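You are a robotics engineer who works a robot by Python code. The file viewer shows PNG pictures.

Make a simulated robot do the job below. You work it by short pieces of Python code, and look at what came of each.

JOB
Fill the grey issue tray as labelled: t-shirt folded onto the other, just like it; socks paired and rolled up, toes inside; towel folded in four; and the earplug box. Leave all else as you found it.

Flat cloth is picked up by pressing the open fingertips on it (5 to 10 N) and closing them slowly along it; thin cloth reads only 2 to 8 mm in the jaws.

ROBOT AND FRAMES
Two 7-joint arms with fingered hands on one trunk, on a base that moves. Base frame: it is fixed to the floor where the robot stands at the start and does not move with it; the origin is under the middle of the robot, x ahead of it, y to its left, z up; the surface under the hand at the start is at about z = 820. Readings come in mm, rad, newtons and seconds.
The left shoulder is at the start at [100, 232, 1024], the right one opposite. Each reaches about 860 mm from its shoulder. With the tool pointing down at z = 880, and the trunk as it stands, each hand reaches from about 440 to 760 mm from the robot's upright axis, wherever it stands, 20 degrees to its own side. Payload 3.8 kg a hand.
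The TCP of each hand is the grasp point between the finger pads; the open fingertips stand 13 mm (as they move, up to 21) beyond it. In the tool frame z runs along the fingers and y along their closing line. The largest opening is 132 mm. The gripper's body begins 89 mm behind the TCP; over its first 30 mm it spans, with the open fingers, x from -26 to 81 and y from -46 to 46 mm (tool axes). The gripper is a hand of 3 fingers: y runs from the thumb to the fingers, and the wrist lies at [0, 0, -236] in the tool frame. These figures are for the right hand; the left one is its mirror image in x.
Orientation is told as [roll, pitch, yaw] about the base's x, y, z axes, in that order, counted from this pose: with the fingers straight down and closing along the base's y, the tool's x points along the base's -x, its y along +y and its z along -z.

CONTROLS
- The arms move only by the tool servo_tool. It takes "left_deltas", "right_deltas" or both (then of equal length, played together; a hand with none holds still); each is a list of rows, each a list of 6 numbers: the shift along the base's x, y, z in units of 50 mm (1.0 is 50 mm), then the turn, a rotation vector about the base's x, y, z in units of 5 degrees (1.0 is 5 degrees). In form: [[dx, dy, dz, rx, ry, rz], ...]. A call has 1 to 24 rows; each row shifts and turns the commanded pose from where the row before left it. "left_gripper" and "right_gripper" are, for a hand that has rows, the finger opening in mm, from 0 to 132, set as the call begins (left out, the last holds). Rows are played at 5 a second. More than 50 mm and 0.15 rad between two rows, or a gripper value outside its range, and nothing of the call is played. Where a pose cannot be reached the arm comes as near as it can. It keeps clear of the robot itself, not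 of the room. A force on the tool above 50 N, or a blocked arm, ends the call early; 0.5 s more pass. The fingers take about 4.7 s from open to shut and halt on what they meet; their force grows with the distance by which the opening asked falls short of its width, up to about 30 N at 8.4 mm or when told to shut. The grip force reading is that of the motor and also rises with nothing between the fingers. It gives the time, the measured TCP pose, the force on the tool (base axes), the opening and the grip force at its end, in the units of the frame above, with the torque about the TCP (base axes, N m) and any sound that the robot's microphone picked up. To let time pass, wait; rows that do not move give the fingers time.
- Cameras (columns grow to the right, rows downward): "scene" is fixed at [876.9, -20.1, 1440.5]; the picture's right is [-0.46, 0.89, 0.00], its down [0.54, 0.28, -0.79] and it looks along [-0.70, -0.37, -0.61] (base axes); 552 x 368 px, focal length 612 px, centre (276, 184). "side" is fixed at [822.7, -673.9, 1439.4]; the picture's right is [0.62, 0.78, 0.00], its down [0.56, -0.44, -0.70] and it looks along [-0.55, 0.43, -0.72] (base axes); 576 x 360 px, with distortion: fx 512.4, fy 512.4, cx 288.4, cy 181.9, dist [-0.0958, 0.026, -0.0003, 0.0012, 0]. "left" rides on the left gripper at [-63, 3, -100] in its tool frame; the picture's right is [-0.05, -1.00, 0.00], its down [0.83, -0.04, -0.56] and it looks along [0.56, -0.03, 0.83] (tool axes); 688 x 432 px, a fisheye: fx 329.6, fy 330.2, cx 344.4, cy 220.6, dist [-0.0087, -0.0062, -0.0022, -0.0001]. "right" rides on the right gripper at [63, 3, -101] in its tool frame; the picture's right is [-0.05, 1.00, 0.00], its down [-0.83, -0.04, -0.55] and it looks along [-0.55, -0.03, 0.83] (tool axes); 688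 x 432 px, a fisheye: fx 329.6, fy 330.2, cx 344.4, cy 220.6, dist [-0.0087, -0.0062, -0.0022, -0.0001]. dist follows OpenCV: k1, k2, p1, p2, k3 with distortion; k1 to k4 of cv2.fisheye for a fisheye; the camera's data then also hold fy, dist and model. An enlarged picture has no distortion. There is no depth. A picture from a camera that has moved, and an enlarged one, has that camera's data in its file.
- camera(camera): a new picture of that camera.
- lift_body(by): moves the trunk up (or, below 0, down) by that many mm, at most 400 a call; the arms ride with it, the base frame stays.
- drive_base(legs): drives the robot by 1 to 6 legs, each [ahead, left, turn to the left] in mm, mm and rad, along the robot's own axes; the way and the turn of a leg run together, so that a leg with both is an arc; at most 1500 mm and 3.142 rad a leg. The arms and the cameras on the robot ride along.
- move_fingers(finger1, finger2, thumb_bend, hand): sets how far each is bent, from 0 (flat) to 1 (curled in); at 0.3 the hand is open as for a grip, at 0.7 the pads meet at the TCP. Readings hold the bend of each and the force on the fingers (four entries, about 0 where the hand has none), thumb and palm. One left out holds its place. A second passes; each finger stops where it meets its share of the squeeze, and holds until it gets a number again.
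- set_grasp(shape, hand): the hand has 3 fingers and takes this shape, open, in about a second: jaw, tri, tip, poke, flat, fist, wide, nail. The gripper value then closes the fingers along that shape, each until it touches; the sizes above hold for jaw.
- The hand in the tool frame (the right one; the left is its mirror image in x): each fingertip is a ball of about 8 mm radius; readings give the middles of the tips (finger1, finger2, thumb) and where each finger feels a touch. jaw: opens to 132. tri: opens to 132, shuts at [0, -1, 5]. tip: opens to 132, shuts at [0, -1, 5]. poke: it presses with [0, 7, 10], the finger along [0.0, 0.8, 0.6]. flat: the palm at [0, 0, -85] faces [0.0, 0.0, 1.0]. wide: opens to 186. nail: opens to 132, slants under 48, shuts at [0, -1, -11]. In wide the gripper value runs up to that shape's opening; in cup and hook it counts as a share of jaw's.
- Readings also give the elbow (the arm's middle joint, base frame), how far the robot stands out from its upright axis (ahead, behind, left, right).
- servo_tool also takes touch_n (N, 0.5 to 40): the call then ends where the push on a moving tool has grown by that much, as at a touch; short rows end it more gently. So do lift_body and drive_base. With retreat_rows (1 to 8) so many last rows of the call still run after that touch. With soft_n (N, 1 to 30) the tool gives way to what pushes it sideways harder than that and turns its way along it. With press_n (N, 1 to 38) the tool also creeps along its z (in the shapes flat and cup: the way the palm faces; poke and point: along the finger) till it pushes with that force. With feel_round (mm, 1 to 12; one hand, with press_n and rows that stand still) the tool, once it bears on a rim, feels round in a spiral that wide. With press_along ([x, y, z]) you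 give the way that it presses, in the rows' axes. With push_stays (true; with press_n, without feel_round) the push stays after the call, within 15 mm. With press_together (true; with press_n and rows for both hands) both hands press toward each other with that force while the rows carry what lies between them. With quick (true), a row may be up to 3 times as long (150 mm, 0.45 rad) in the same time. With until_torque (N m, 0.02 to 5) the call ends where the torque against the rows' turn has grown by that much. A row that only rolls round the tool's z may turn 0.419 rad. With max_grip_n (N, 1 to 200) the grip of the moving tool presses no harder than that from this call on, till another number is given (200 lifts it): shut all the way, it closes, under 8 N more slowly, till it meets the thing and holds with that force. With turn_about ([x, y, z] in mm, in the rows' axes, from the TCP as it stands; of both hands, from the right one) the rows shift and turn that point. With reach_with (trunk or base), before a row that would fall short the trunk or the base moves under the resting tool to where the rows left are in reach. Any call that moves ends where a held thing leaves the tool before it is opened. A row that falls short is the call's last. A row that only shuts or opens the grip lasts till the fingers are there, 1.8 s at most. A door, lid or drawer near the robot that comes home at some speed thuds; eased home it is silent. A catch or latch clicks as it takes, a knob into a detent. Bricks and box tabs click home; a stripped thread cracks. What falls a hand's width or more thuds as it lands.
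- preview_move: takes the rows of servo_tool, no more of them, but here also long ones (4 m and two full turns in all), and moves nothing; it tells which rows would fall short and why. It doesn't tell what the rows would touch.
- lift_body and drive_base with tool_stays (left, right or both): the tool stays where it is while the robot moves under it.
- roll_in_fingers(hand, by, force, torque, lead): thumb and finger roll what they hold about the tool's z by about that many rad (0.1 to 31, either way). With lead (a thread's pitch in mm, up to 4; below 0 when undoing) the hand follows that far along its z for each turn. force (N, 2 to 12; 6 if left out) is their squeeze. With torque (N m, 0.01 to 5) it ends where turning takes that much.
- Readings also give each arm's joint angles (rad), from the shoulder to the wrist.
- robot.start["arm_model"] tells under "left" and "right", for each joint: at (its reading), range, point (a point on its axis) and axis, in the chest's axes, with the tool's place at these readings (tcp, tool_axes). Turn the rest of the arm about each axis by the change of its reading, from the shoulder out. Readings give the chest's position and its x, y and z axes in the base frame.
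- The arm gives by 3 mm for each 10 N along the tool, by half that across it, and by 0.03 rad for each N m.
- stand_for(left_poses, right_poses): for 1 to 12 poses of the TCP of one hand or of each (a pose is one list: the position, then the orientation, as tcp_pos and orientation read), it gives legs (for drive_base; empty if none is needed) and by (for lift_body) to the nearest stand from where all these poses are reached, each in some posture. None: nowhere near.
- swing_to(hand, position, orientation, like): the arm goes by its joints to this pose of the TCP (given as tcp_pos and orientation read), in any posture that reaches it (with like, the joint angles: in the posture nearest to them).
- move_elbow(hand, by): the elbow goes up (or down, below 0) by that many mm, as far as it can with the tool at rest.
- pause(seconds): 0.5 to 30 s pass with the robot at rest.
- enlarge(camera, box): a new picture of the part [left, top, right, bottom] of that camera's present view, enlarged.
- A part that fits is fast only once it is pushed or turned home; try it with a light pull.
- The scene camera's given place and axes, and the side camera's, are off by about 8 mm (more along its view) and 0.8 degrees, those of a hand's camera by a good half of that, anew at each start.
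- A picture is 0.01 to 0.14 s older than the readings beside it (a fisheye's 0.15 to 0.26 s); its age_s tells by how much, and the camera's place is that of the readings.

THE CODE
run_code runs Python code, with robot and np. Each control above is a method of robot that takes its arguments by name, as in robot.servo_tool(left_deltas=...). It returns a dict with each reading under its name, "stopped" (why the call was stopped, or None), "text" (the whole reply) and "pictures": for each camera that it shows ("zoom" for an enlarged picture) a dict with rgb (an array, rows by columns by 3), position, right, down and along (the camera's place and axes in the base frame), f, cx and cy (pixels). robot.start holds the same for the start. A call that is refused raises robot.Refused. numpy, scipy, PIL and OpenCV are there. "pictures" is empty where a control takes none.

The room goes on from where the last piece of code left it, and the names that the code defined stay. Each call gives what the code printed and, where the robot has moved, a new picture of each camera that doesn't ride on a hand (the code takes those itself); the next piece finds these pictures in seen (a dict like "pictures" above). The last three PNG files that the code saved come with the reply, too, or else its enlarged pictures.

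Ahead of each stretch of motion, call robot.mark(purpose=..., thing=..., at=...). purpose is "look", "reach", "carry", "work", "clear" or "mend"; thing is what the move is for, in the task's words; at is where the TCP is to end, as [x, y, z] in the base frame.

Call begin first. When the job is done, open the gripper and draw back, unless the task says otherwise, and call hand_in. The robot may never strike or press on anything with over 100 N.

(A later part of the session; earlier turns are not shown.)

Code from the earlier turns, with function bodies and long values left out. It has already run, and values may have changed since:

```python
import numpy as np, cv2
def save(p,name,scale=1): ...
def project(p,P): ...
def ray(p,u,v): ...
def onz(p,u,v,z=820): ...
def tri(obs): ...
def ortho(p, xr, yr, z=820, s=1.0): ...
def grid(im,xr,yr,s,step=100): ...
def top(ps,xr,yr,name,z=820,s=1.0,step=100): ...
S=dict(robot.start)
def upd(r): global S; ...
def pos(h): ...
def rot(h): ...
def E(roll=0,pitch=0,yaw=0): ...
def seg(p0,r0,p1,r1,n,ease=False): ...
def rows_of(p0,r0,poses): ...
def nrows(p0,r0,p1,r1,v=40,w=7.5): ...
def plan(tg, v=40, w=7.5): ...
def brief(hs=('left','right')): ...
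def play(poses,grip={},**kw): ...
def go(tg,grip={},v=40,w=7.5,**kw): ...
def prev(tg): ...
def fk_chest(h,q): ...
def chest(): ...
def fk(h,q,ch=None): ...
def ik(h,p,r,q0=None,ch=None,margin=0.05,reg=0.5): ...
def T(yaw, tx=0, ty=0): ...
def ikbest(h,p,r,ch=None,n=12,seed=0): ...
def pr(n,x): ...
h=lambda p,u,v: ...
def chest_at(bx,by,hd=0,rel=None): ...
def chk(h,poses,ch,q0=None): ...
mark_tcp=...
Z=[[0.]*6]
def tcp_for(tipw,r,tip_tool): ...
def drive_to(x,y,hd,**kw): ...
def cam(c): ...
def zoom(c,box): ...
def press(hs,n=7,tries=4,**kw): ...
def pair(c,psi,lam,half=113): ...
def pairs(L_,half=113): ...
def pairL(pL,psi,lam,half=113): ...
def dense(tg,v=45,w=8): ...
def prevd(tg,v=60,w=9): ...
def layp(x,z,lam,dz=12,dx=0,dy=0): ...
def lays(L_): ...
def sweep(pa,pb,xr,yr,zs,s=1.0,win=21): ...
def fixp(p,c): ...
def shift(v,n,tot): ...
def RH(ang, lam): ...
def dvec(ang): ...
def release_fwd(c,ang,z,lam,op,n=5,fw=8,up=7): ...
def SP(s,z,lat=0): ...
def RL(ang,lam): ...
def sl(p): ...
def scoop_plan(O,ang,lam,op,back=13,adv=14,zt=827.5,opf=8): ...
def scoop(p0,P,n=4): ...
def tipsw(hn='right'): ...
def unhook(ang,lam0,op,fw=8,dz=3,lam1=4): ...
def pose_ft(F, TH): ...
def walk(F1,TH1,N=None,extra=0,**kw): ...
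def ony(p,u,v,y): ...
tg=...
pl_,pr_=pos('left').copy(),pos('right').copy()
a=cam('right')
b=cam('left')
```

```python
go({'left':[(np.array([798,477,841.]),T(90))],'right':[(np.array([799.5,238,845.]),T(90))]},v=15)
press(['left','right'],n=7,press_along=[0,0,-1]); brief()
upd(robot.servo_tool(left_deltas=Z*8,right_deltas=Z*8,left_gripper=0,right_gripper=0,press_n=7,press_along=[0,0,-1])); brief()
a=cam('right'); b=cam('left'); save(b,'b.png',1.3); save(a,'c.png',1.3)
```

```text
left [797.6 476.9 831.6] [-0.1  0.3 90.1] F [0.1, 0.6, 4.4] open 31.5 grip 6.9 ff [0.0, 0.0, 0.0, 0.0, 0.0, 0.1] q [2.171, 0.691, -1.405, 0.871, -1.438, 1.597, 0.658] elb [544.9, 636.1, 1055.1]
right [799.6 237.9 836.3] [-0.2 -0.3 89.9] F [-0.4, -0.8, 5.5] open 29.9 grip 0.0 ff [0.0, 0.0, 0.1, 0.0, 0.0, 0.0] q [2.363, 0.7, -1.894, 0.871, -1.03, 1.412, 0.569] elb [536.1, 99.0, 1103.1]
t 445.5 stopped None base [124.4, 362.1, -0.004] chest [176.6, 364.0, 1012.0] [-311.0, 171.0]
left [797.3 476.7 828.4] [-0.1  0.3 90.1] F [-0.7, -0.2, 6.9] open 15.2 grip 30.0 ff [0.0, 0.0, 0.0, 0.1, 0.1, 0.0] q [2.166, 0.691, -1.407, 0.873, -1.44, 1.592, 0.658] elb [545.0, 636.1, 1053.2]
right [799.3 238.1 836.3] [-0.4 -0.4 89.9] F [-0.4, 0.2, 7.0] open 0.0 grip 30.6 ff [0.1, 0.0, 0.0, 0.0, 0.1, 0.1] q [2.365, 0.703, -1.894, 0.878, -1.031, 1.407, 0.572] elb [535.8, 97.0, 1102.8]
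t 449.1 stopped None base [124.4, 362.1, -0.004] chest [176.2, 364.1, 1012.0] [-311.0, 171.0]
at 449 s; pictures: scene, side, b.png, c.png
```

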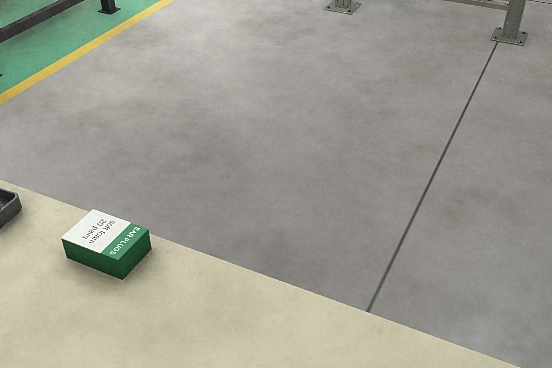

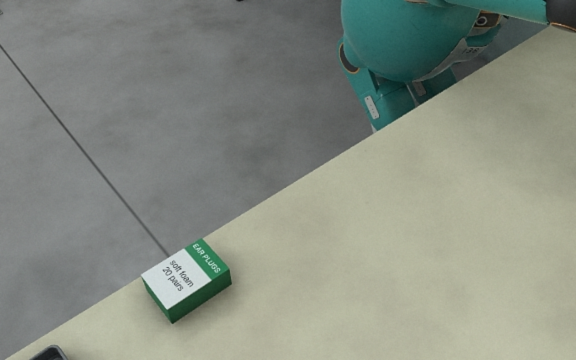

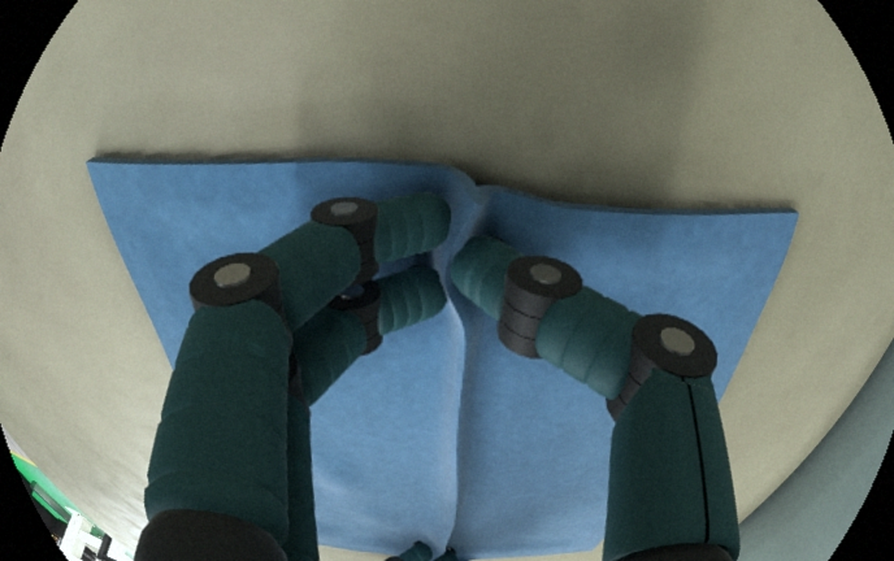

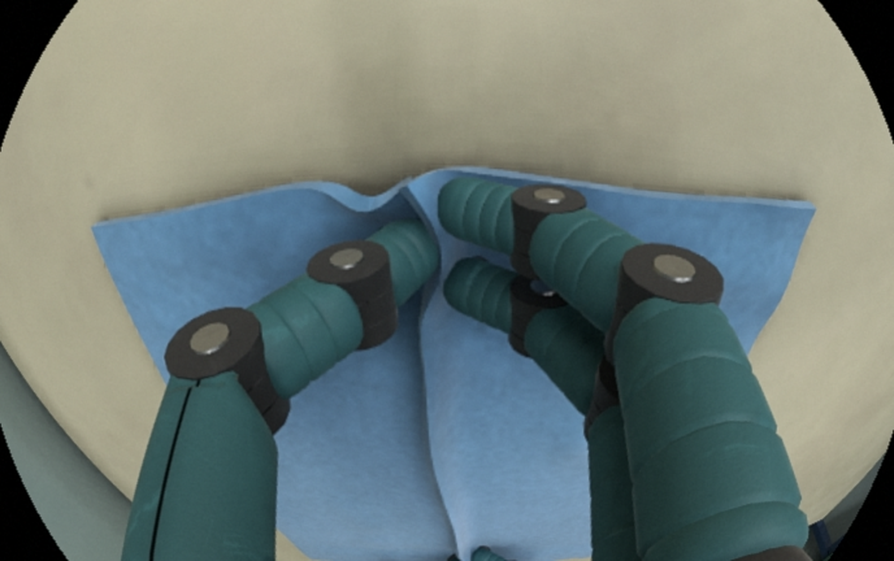

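```python
r=robot.camera(camera='left'); print('\n'.join(l for l in r['text'].split('\n') if any(k in l for k in ('fingertips','bend','opening','touch','finger forces','gripper_force'))))
save(zoom('left',[250,110,450,290]),'b.png',1.3)
```

```text
at 449 s; pictures: b.png
```

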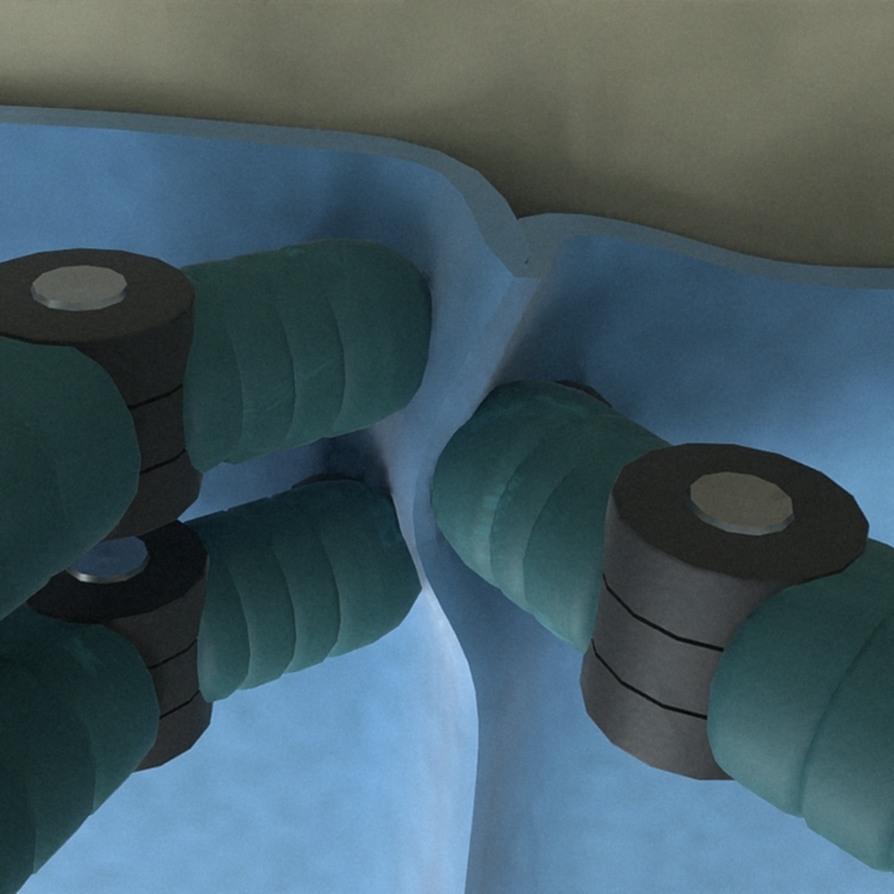

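```python
robot.mark(purpose='work',thing='fold the towel in half',at=[660,358,858])
go({'left':[(np.array([797,477,870.]),T(90,3))],'right':[(np.array([798.5,238,875.]),T(90,3))]},v=8); brief()
a=cam('right'); b=cam('left'); save(b,'b.png',1.3); save(a,'c.png',1.3)
```

```text
left [797.9 477.1 866.7] [-2.9 -0.2 89.9] F [0.4, -0.1, 0.1] open 11.4 grip 29.7 ff [0.0, 0.1, 0.0, 0.0, 0.1, 0.1] q [2.224, 0.733, -1.396, 0.939, -1.45, 1.614, 0.696] elb [541.1, 645.0, 1073.9]
right [799.1 237.9 870.7] [-2.6  0.5 90.5] F [0.1, 0.0, -0.4] open 0.0 grip 29.4 ff [0.1, 0.0, 0.0, 0.0, 0.1, 0.0] q [2.429, 0.735, -1.89, 0.93, -1.052, 1.426, 0.597] elb [529.1, 92.3, 1125.0]
t 451.0 stopped None base [124.4, 362.1, -0.004] chest [177.7, 363.9, 1011.9] [-311.0, 171.0]
at 451 s; pictures: scene, side, b.png, c.png
```

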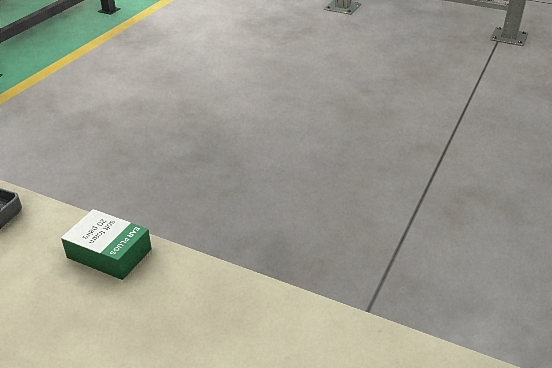

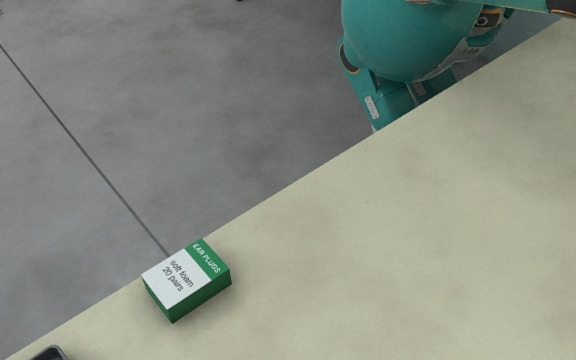

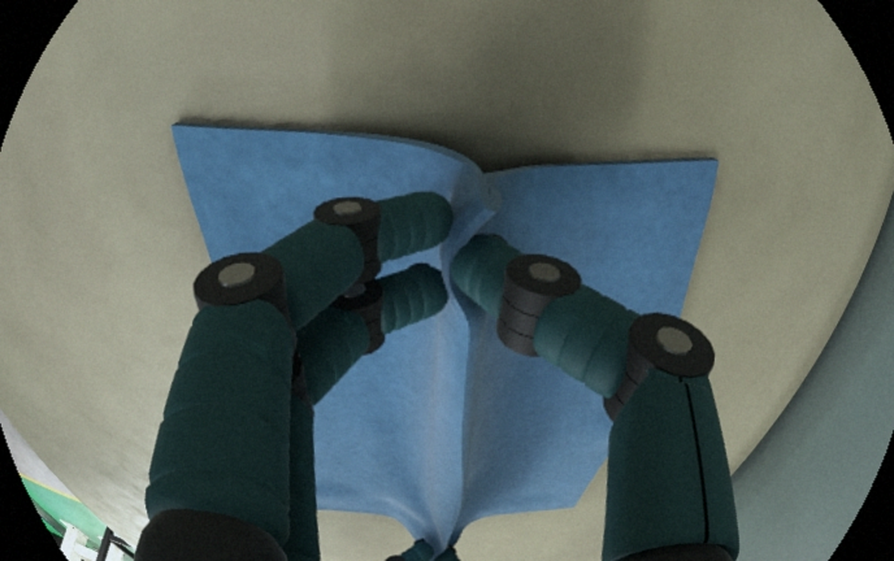

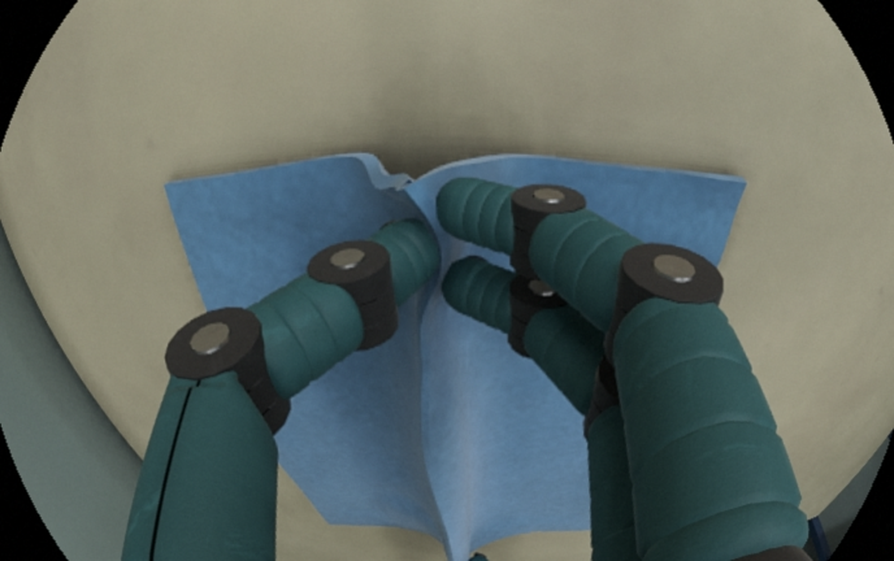

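```python
tg={'left':[(np.array([797,478,972.]),T(90,14))],'right':[(np.array([798.5,236.5,976.]),T(90,14))]}
tg2={'left':tg['left']+[(np.array([780,478,945.]),T(90,20)),(np.array([720,478,895.]),T(90,35)),(np.array([662,478,858.]),T(90,48))],
     'right':tg['right']+[(np.array([781.5,236.5,949.]),T(90,20)),(np.array([721.5,236.5,899.]),T(90,35)),(np.array([663.5,236.5,862.]),T(90,48))]}
prevd(tg2)
if prevd(tg):
    go(tg,v=15); brief()
a=cam('right'); b=cam('left'); save(b,'b.png',1.3); save(a,'c.png',1.3)
```

```text
every row is in reach
every row is in reach
left [796.9 478.5 971.2] [-14.    0.   89.8] F [0.3, -1.4, -0.4] open 10.1 grip 30.4 ff [0.0, 0.0, 0.0, 0.1, 0.1, 0.1] q [2.368, 0.846, -1.354, 1.114, -1.504, 1.63, 0.791] elb [521.9, 670.0, 1125.9]
right [797.9 237.2 976.4] [-14.3  -0.3  89.8] F [0.2, 1.3, -0.7] open 0.0 grip 29.7 ff [0.1, 0.1, 0.1, 0.0, 0.0, 0.0] q [2.621, 0.864, -1.866, 1.117, -1.14, 1.396, 0.717] elb [496.8, 63.0, 1184.1]
t 453.1 stopped None base [124.4, 362.1, -0.004] chest [177.6, 364.0, 1011.9] [-311.0, 171.0]
at 454 s; pictures: scene, side, b.png, c.png
```

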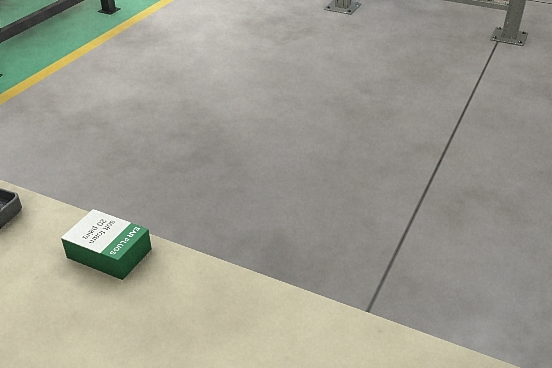

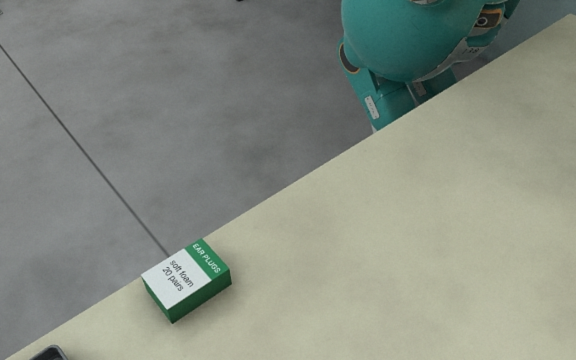

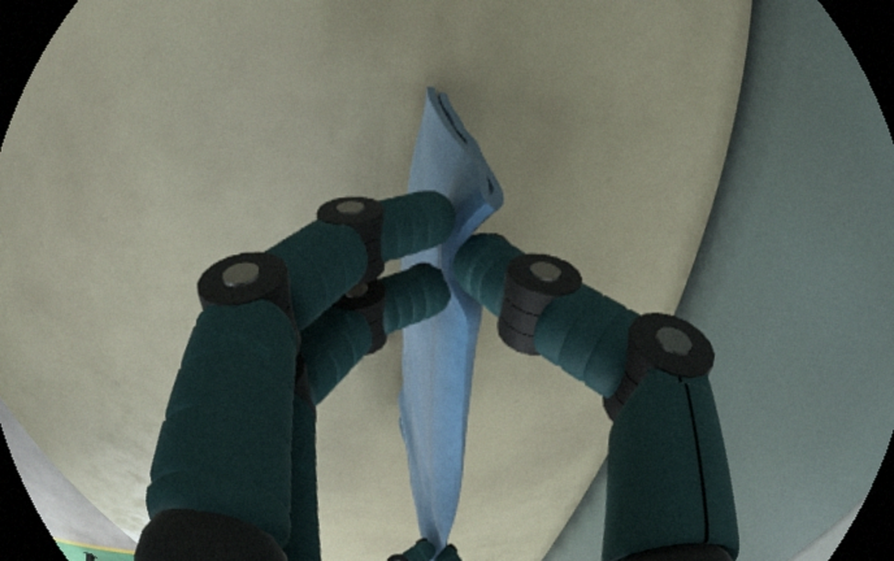

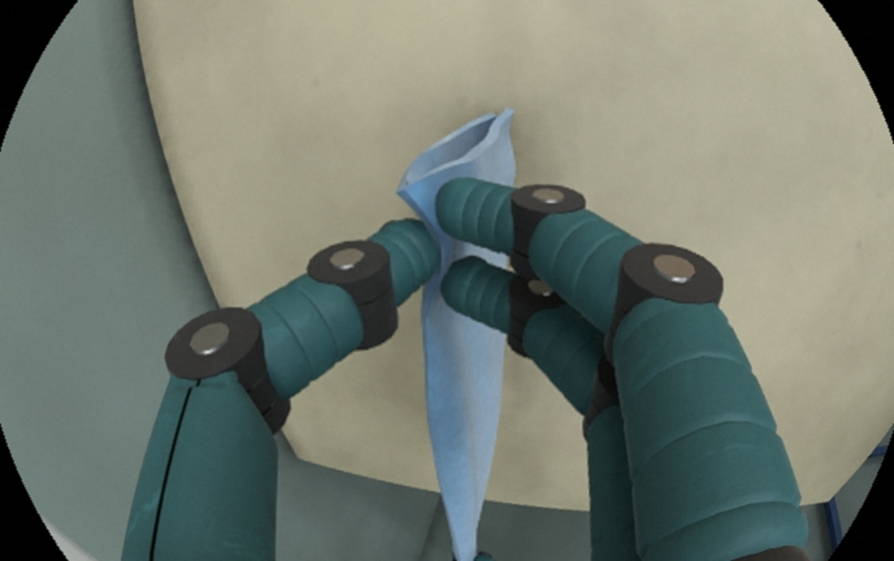

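```python
W_=[(792,954,16),(757,934,24),(706,893,37),(664,853,47)]
tg={'left':[(np.array([x,477.5,z]),T(90,l)) for x,z,l in W_],'right':[(np.array([x+1.5,237.5,z+4]),T(90,l)) for x,z,l in W_]}
if prevd(tg):
    go(tg,v=11,w=5); brief()
a=cam('right'); b=cam('left'); save(b,'b.png',1.3); save(a,'c.png',1.3)
mark_tcp(b,'left',(600,860),(190,540),'a.png',s=2.4,z=828)
```

```text
every row is in reach
left [663.7 477.  853.1] [-46.9   0.1  89.9] F [0.3, -1.3, 0.3] open 9.7 grip 30.5 ff [0.0, 0.1, 0.0, 0.1, 0.0, 0.0] q [2.164, 1.145, -1.527, 2.361, -2.327, 1.496, 1.806] elb [493.0, 770.0, 1077.9]
right [665.5 236.4 857. ] [-47.    0.1  90.2] F [0.9, 0.7, -0.6] open 0.0 grip 29.8 ff [0.1, 0.0, 0.1, 0.0, 0.0, 0.0] q [2.562, 1.143, -1.995, 2.368, -2.3, 1.244, 1.979] elb [470.9, -24.9, 1162.0]
t 459.4 stopped None base [124.4, 362.1, -0.004] chest [177.7, 363.8, 1011.5] [-311.0, 171.0]
at 459 s; pictures: scene, side, b.png, c.png, a.png
```

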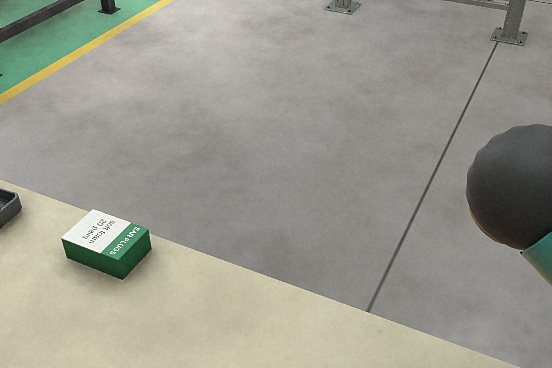

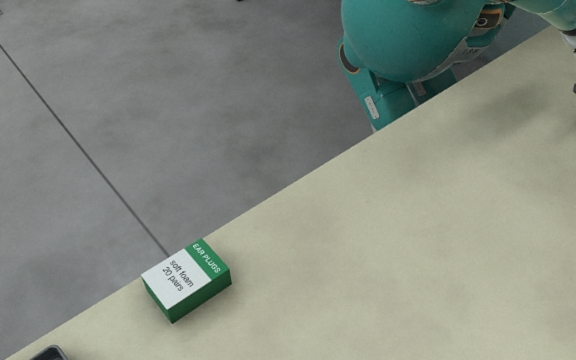

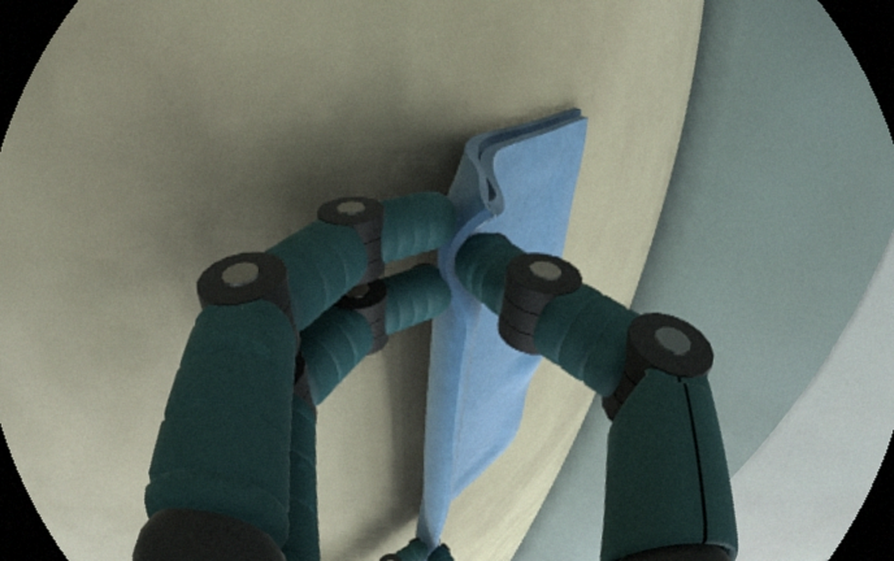

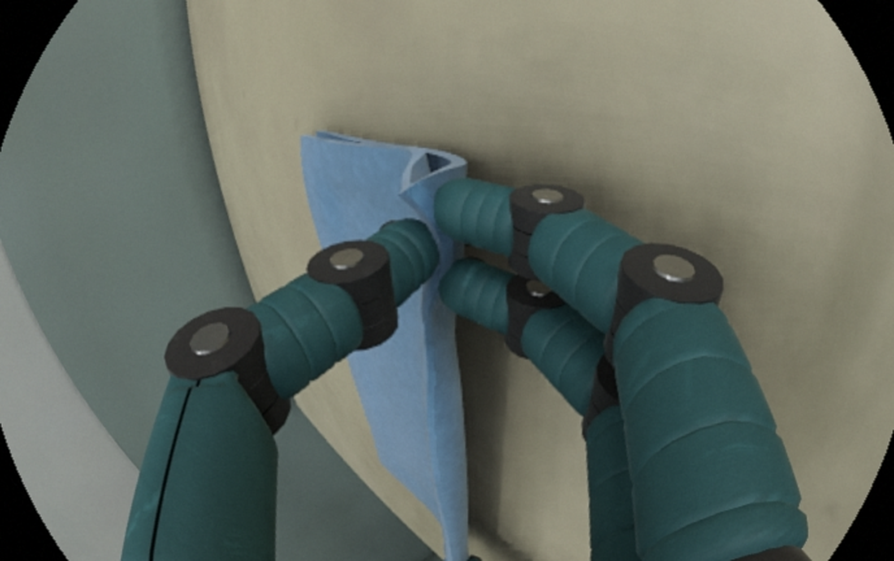

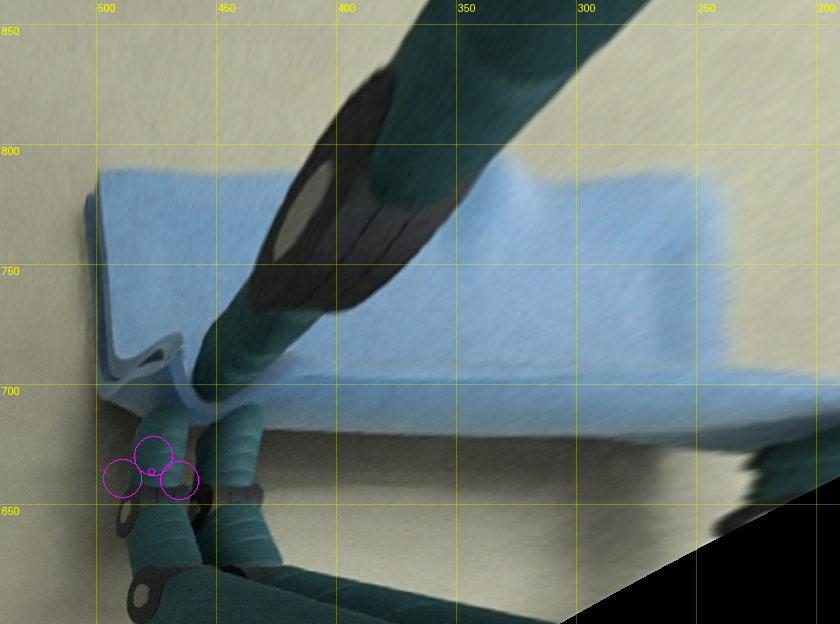

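```python
robot.mark(purpose='clear',thing='towel fold',at=[630,358,880])
P={}
for hn in ('left','right'):
    p=pos(hn).copy(); p1=p+[-4,0,5]; p2=p+[-30,0,14]; 
    P[hn]=seg(p,rot(hn),p1,T(90,44),4)+seg(p1,T(90,44),p2,T(90,38),3)
play(P,grip={'left':30,'right':26})
robot.mark(purpose='reach',thing='middle of the folded towel',at=[719,359,890])
tg={'left':[(np.array([640,465,900.]),T(80,25)),(np.array([719,359,895.]),T(0))],
    'right':[(np.array([632,215,905.]),T(90,25)),(np.array([640,90,975.]),T(90,8))]}
if prevd(tg):
    go(tg,v=[14,22],w=8,grip={'left':40}); brief()
a=cam('right'); b=cam('left'); save(b,'b.png',1.3)
mark_tcp(b,'left',(600,860),(190,540),'a.png',s=2.4,z=829); mark_tcp(a,'right',(600,860),(190,540),'c.png',s=2.4,z=832)
```

```text
every row is in reach
left [718.8 359.2 893.9] [ 0.2  0.  -0.2] F [0.1, 0.3, 0.0] open 39.6 grip 0.0 ff [0.1, 0.0, 0.0, 0.1, 0.0, 0.0] q [2.307, 0.595, -1.354, 1.101, -1.381, 1.686, -0.55] elb [541.0, 595.1, 1091.1]
right [639.9  89.6 975.6] [-7.5 -0.2 90.2] F [0.2, -0.5, -0.2] open 26.8 grip 0.0 ff [0.0, 0.0, 0.1, 0.1, 0.0, 0.1] q [2.616, 1.508, -1.674, 1.808, -1.215, 1.609, 0.819] elb [392.0, -110.0, 1157.9]
t 464.6 stopped None base [124.4, 362.1, -0.004] chest [177.9, 364.0, 1010.9] [-311.0, 171.0]
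at 465 s; pictures: scene, side, b.png, a.png, c.png
```

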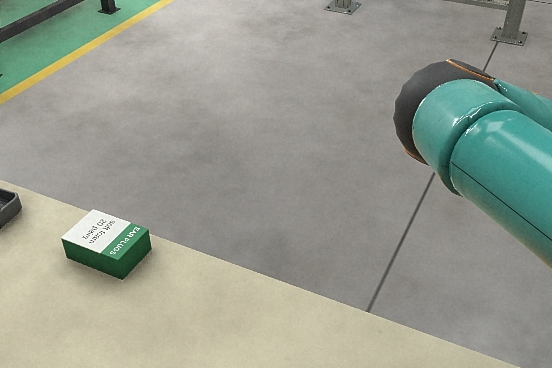

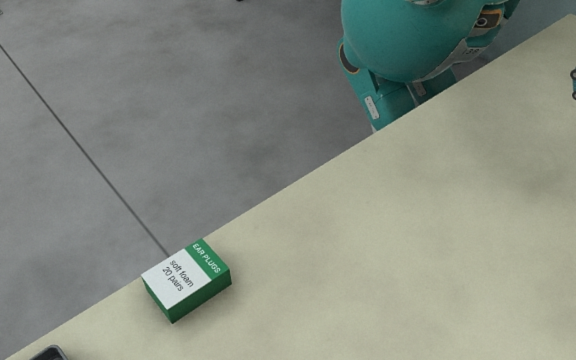

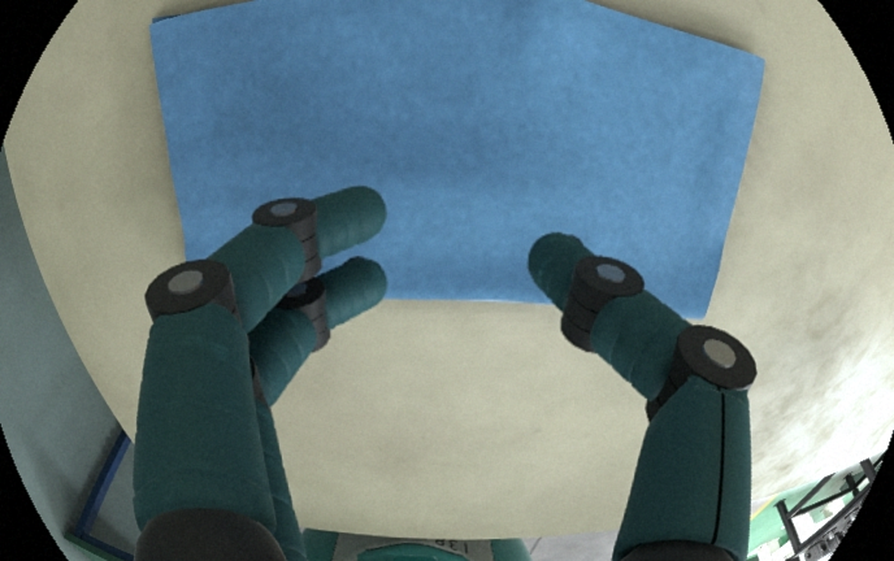

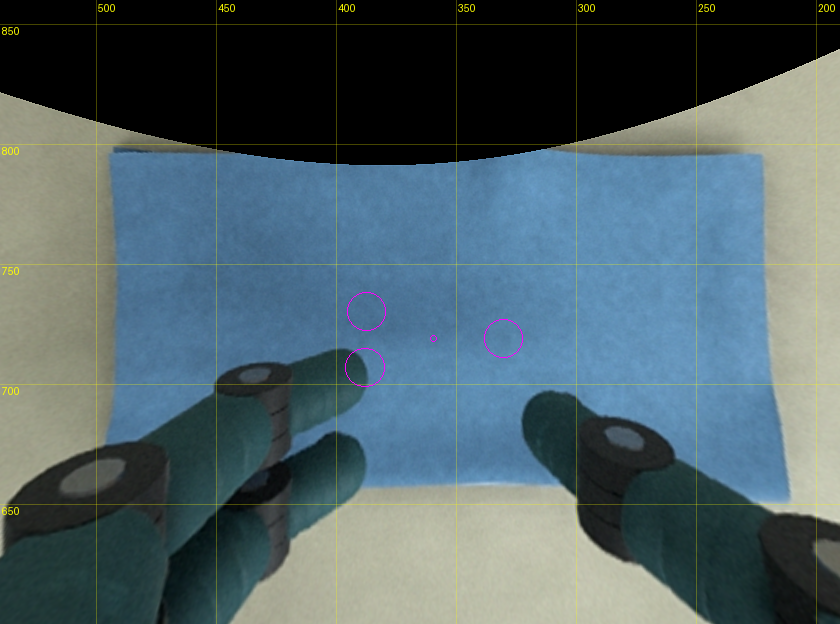

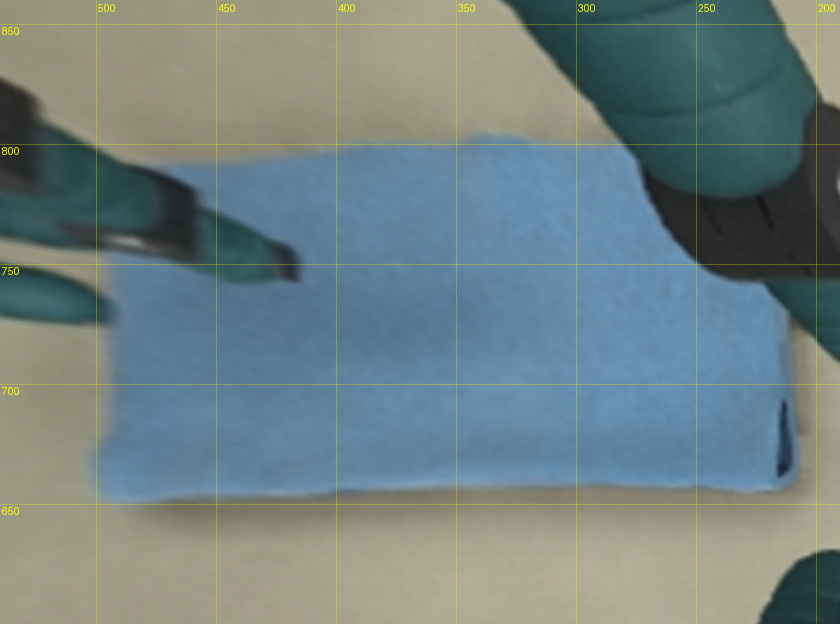

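```python
go({'left':[(np.array([729,357,846.]),T(0))]},v=16,grip={'left':46})
press(['left'],n=7,press_along=[0,0,-1]); brief(['left'])
upd(robot.servo_tool(left_deltas=Z*11,left_gripper=0,press_n=7,press_along=[0,0,-1])); brief(['left']); print(S['left_fingertips'])
a=zoom('right',[230,150,470,380]); b=cam('left'); save(b,'b.png',1.3); save(a,'c.png',1.2)
```

```text
left [729.2 357.7 833.9] [ 0.3 -0.3 -0.1] F [1.0, 0.4, 5.8] open 47.2 grip 0.0 ff [0.1, 0.0, 0.1, 0.0, 0.0, 0.0] q [2.218, 0.567, -1.388, 1.096, -1.438, 1.593, -0.559] elb [546.0, 592.9, 1060.1]
t 468.1 stopped None base [124.4, 362.1, -0.004] chest [177.5, 364.0, 1010.9] [-311.0, 171.0]
left [729.2 356.8 833.9] [ 0.1 -0.3 -0.1] F [0.4, 0.7, 6.8] open 5.2 grip 30.3 ff [0.0, 0.1, 0.1, 0.0, 0.1, 0.0] q [2.218, 0.567, -1.386, 1.096, -1.44, 1.592, -0.559] elb [545.9, 593.1, 1059.1]
t 473.1 stopped None base [124.4, 362.1, -0.004] chest [177.5, 364.1, 1010.9] [-311.0, 171.0]
[[-12.3, 8.6, 4.6], [11.4, 7.8, 3.6], [0.0, -11.1, 3.1]]
at 473 s; pictures: scene, side, b.png, c.png
```

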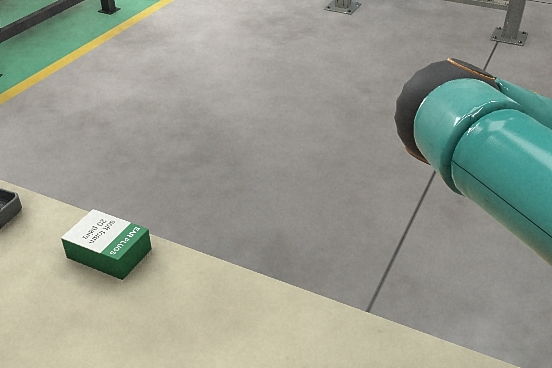

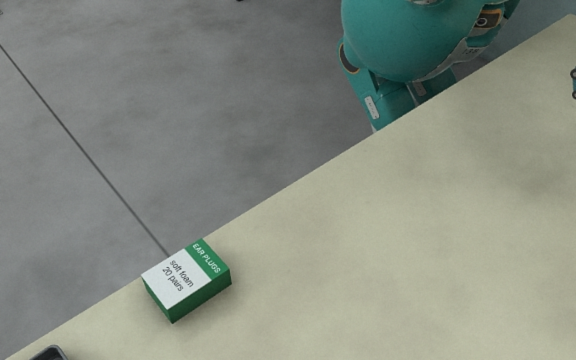

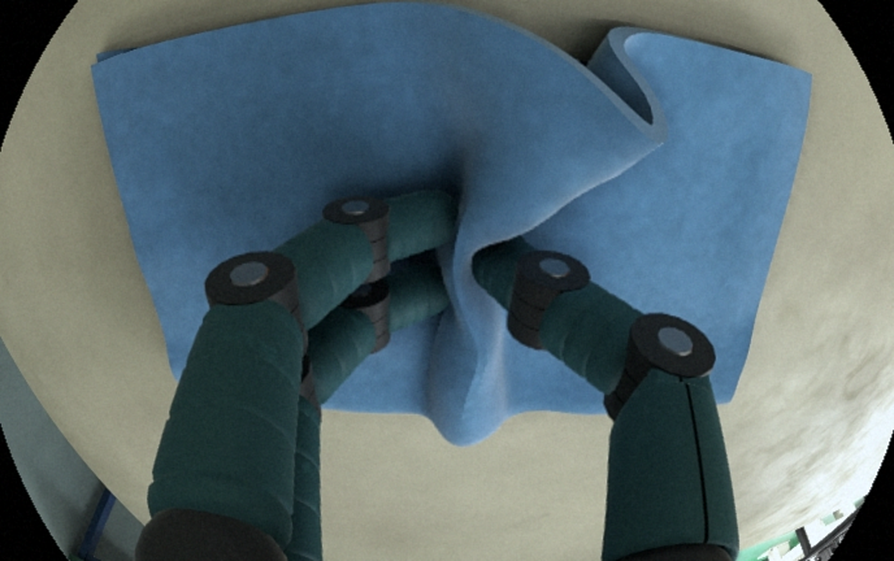

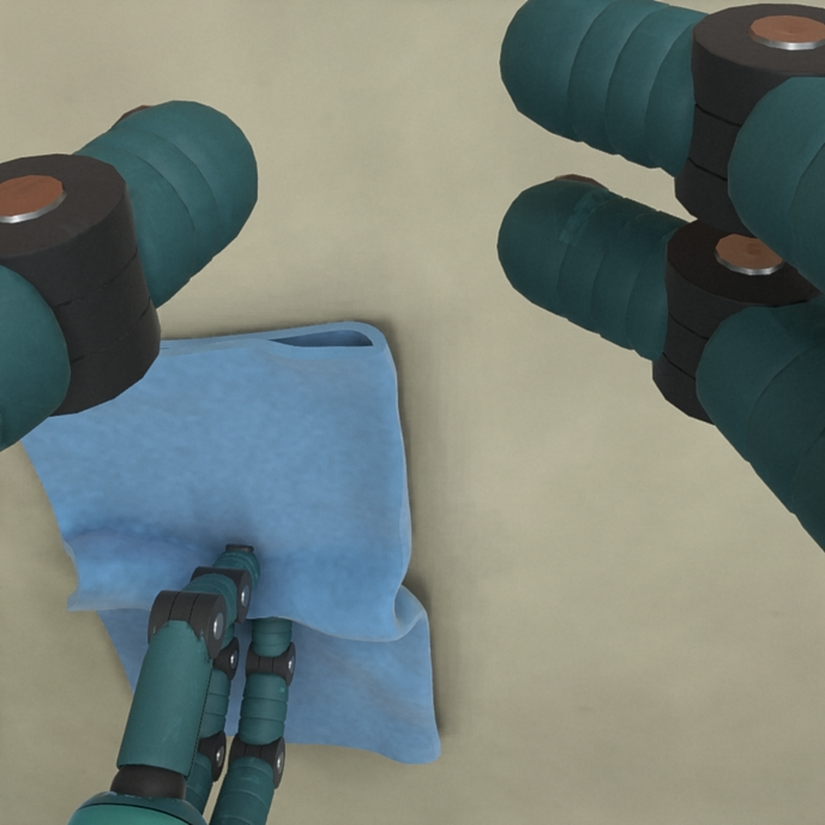

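```python
robot.mark(purpose='work',thing='fold the towel in four',at=[700,357,985])
tg={'left':[(np.array([729,357,900.]),T(0,2)),(np.array([722,357,985.]),T(0,6))]}
if prevd(tg):
    go(tg,v=[10,14],max_grip_n=10); brief(['left'])
a=zoom('right',[200,200,480,432]); b=cam('left'); save(b,'b.png',1.3); save(a,'c.png',1.2)
```

```text
every row is in reach
left [722.4 357.  981. ] [ 0.  -5.4  0.5] F [0.5, 0.3, -0.8] open 4.6 grip 9.9 ff [0.0, 0.1, 0.1, 0.1, 0.1, 0.0] q [2.442, 0.599, -1.311, 1.047, -1.389, 1.772, -0.552] elb [528.0, 587.0, 1135.8]
t 476.3 stopped None base [124.4, 362.1, -0.004] chest [177.8, 364.0, 1010.9] [-310.0, 172.0]
at 478 s; pictures: scene, side, b.png, c.png
```

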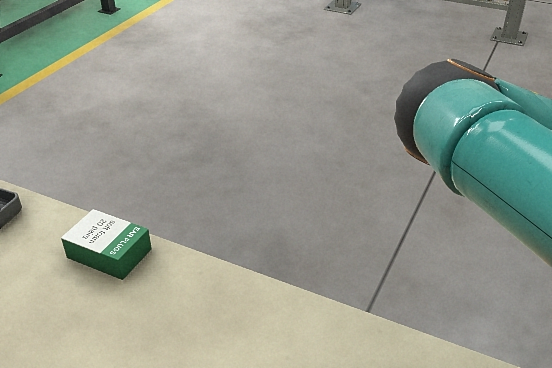

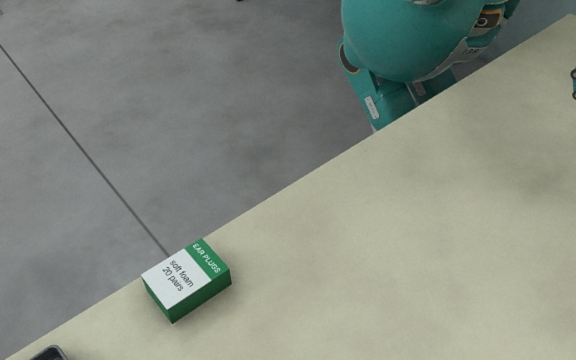

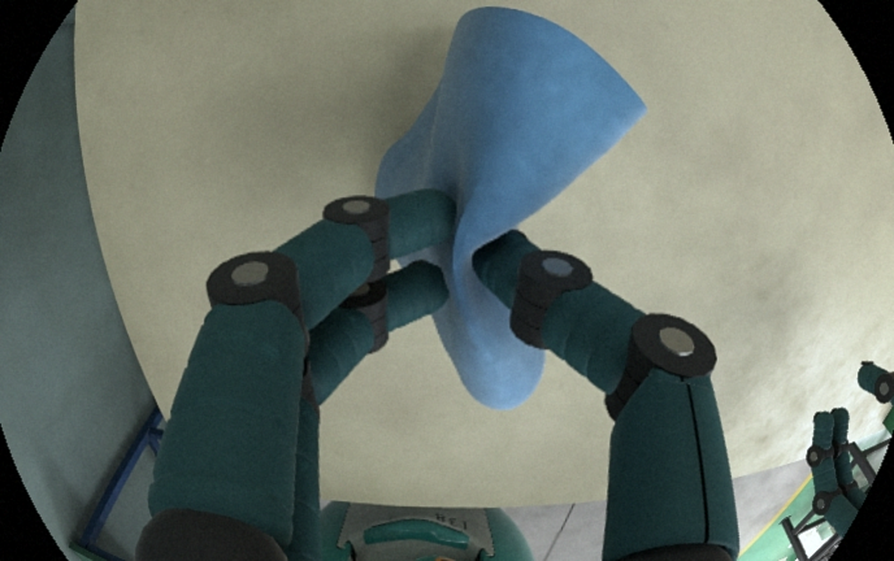

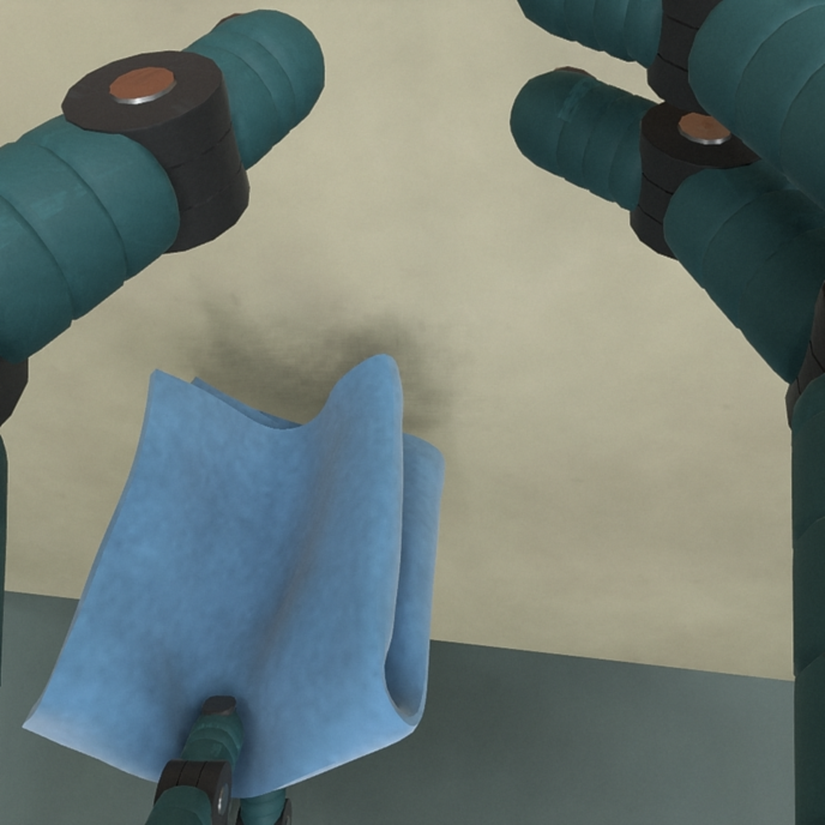

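```python
robot.mark(purpose='carry',thing='folded towel to the tray',at=[527,-1028,1050])
tg={'left':[(np.array([669,366,1050.]),T(94,16))],'right':[(np.array([583,152,965.]),T(180))]}
if prevd(tg):
    go(tg,v=14,w=7,grip={'right':128})
    robot.mark(purpose='reach',thing='earplug box',at=[419,-540,965])
    drive_to(-40,-330,-0.2); brief()
a=cam('right'); b=cam('left'); save(b,'b.png',1.3); save(a,'c.png',1.3); mark_tcp(a,'right',(330,520),(-650,-430),'a.png',s=4,z=861)
```

```text
every row is in reach
left [ 509.7 -318.8 1049.2] [-16.    0.6  94. ] F [0.5, 0.7, -0.5] open 3.9 grip 10.4 ff [0.0, 0.0, 0.0, 0.0, 0.0, 0.1] q [2.616, 0.764, -1.358, 1.405, -1.339, 1.728, 1.299] elb [338.0, -53.9, 1193.0]
right [ 424.4 -532.8  964.5] [-1.000e-01  1.000e-01 -1.799e+02] F [0.4, -0.8, -0.5] open 128.4 grip 0.0 ff [0.0, 0.0, 0.1, 0.1, 0.0, 0.0] q [2.543, 1.421, -1.536, 1.937, -1.1, 1.67, -0.508] elb [258.0, -778.0, 1157.1]
t 488.7 stopped None base [-34.1, -320.9, 0.003] chest [18.4, -322.6, 1011.1] [-310.0, 171.0]
at 490 s; pictures: scene, side, b.png, c.png, a.png
```

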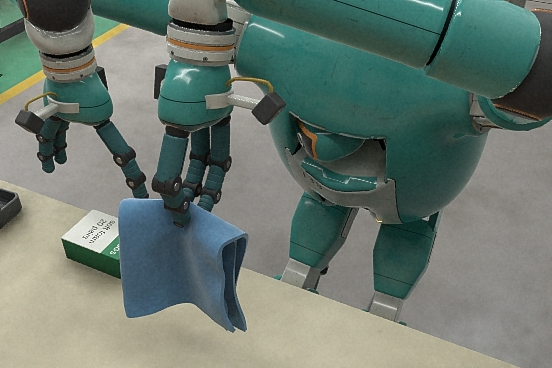

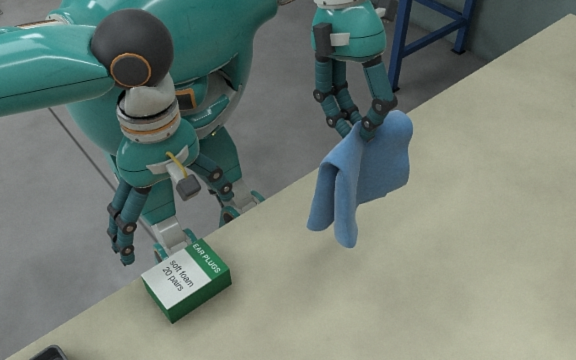

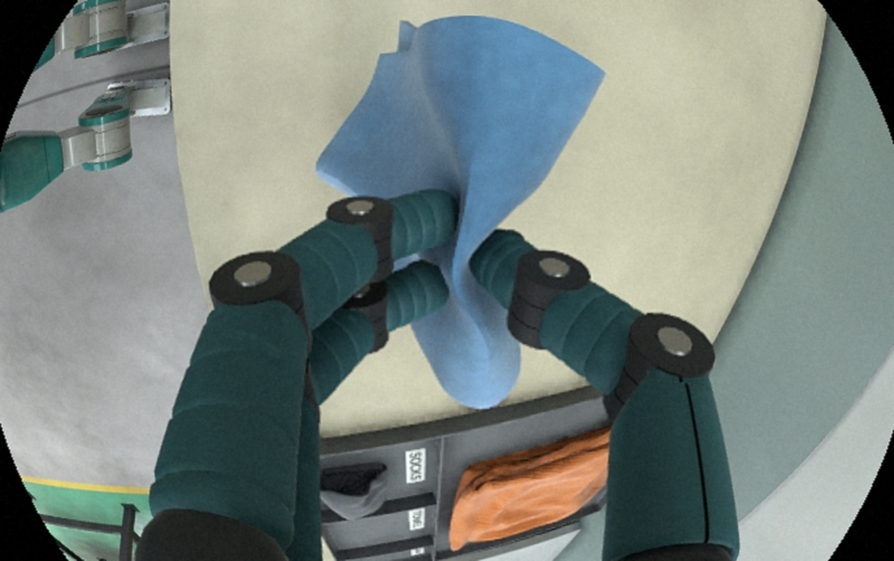

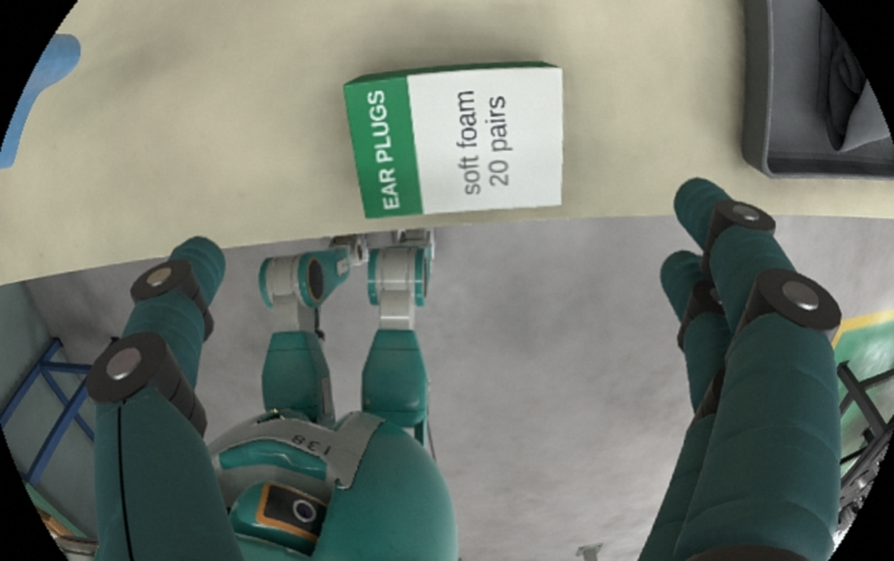

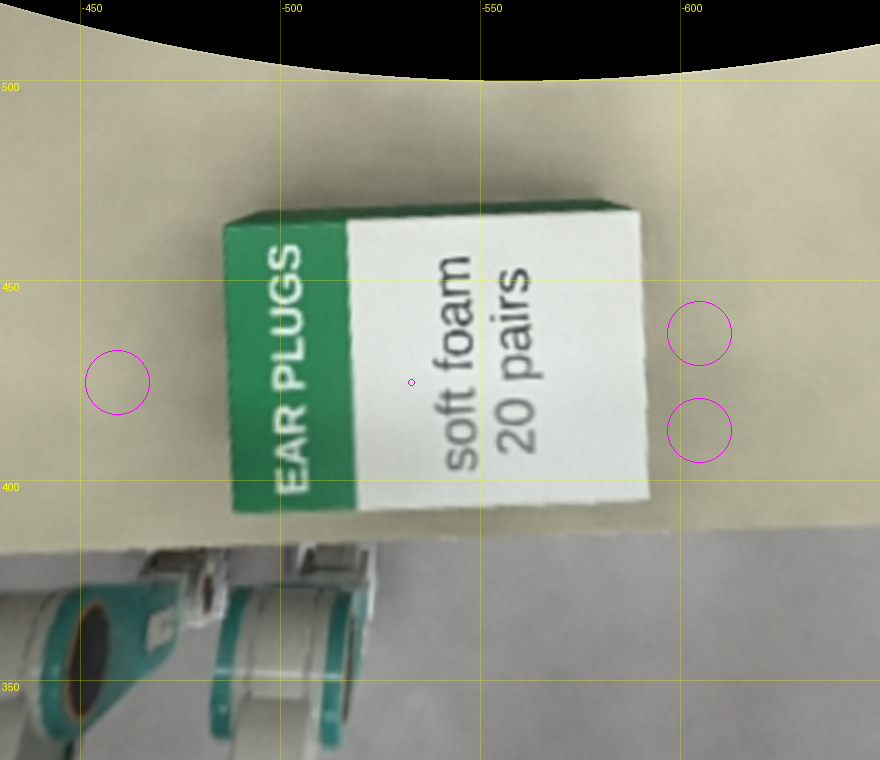

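```python
go({'right':[(np.array([426,-539,890.]),T(181.8))]},v=20); brief(['right'])
a=cam('right'); mark_tcp(a,'right',(330,520),(-650,-430),'a.png',s=4,z=864)
```

```text
right [ 426.  -539.1  890.3] [ 0.000e+00  1.000e-01 -1.784e+02] F [0.4, -0.7, -0.1] open 128.4 grip 0.1 ff [0.1, 0.1, 0.0, 0.0, 0.1, 0.0] q [2.393, 1.449, -1.567, 2.042, -1.223, 1.525, -0.517] elb [262.1, -789.1, 1129.9]
t 492.9 stopped None base [-34.1, -321.1, 0.003] chest [18.4, -322.5, 1011.1] [-310.0, 171.0]
at 493 s; pictures: scene, side, a.png
```

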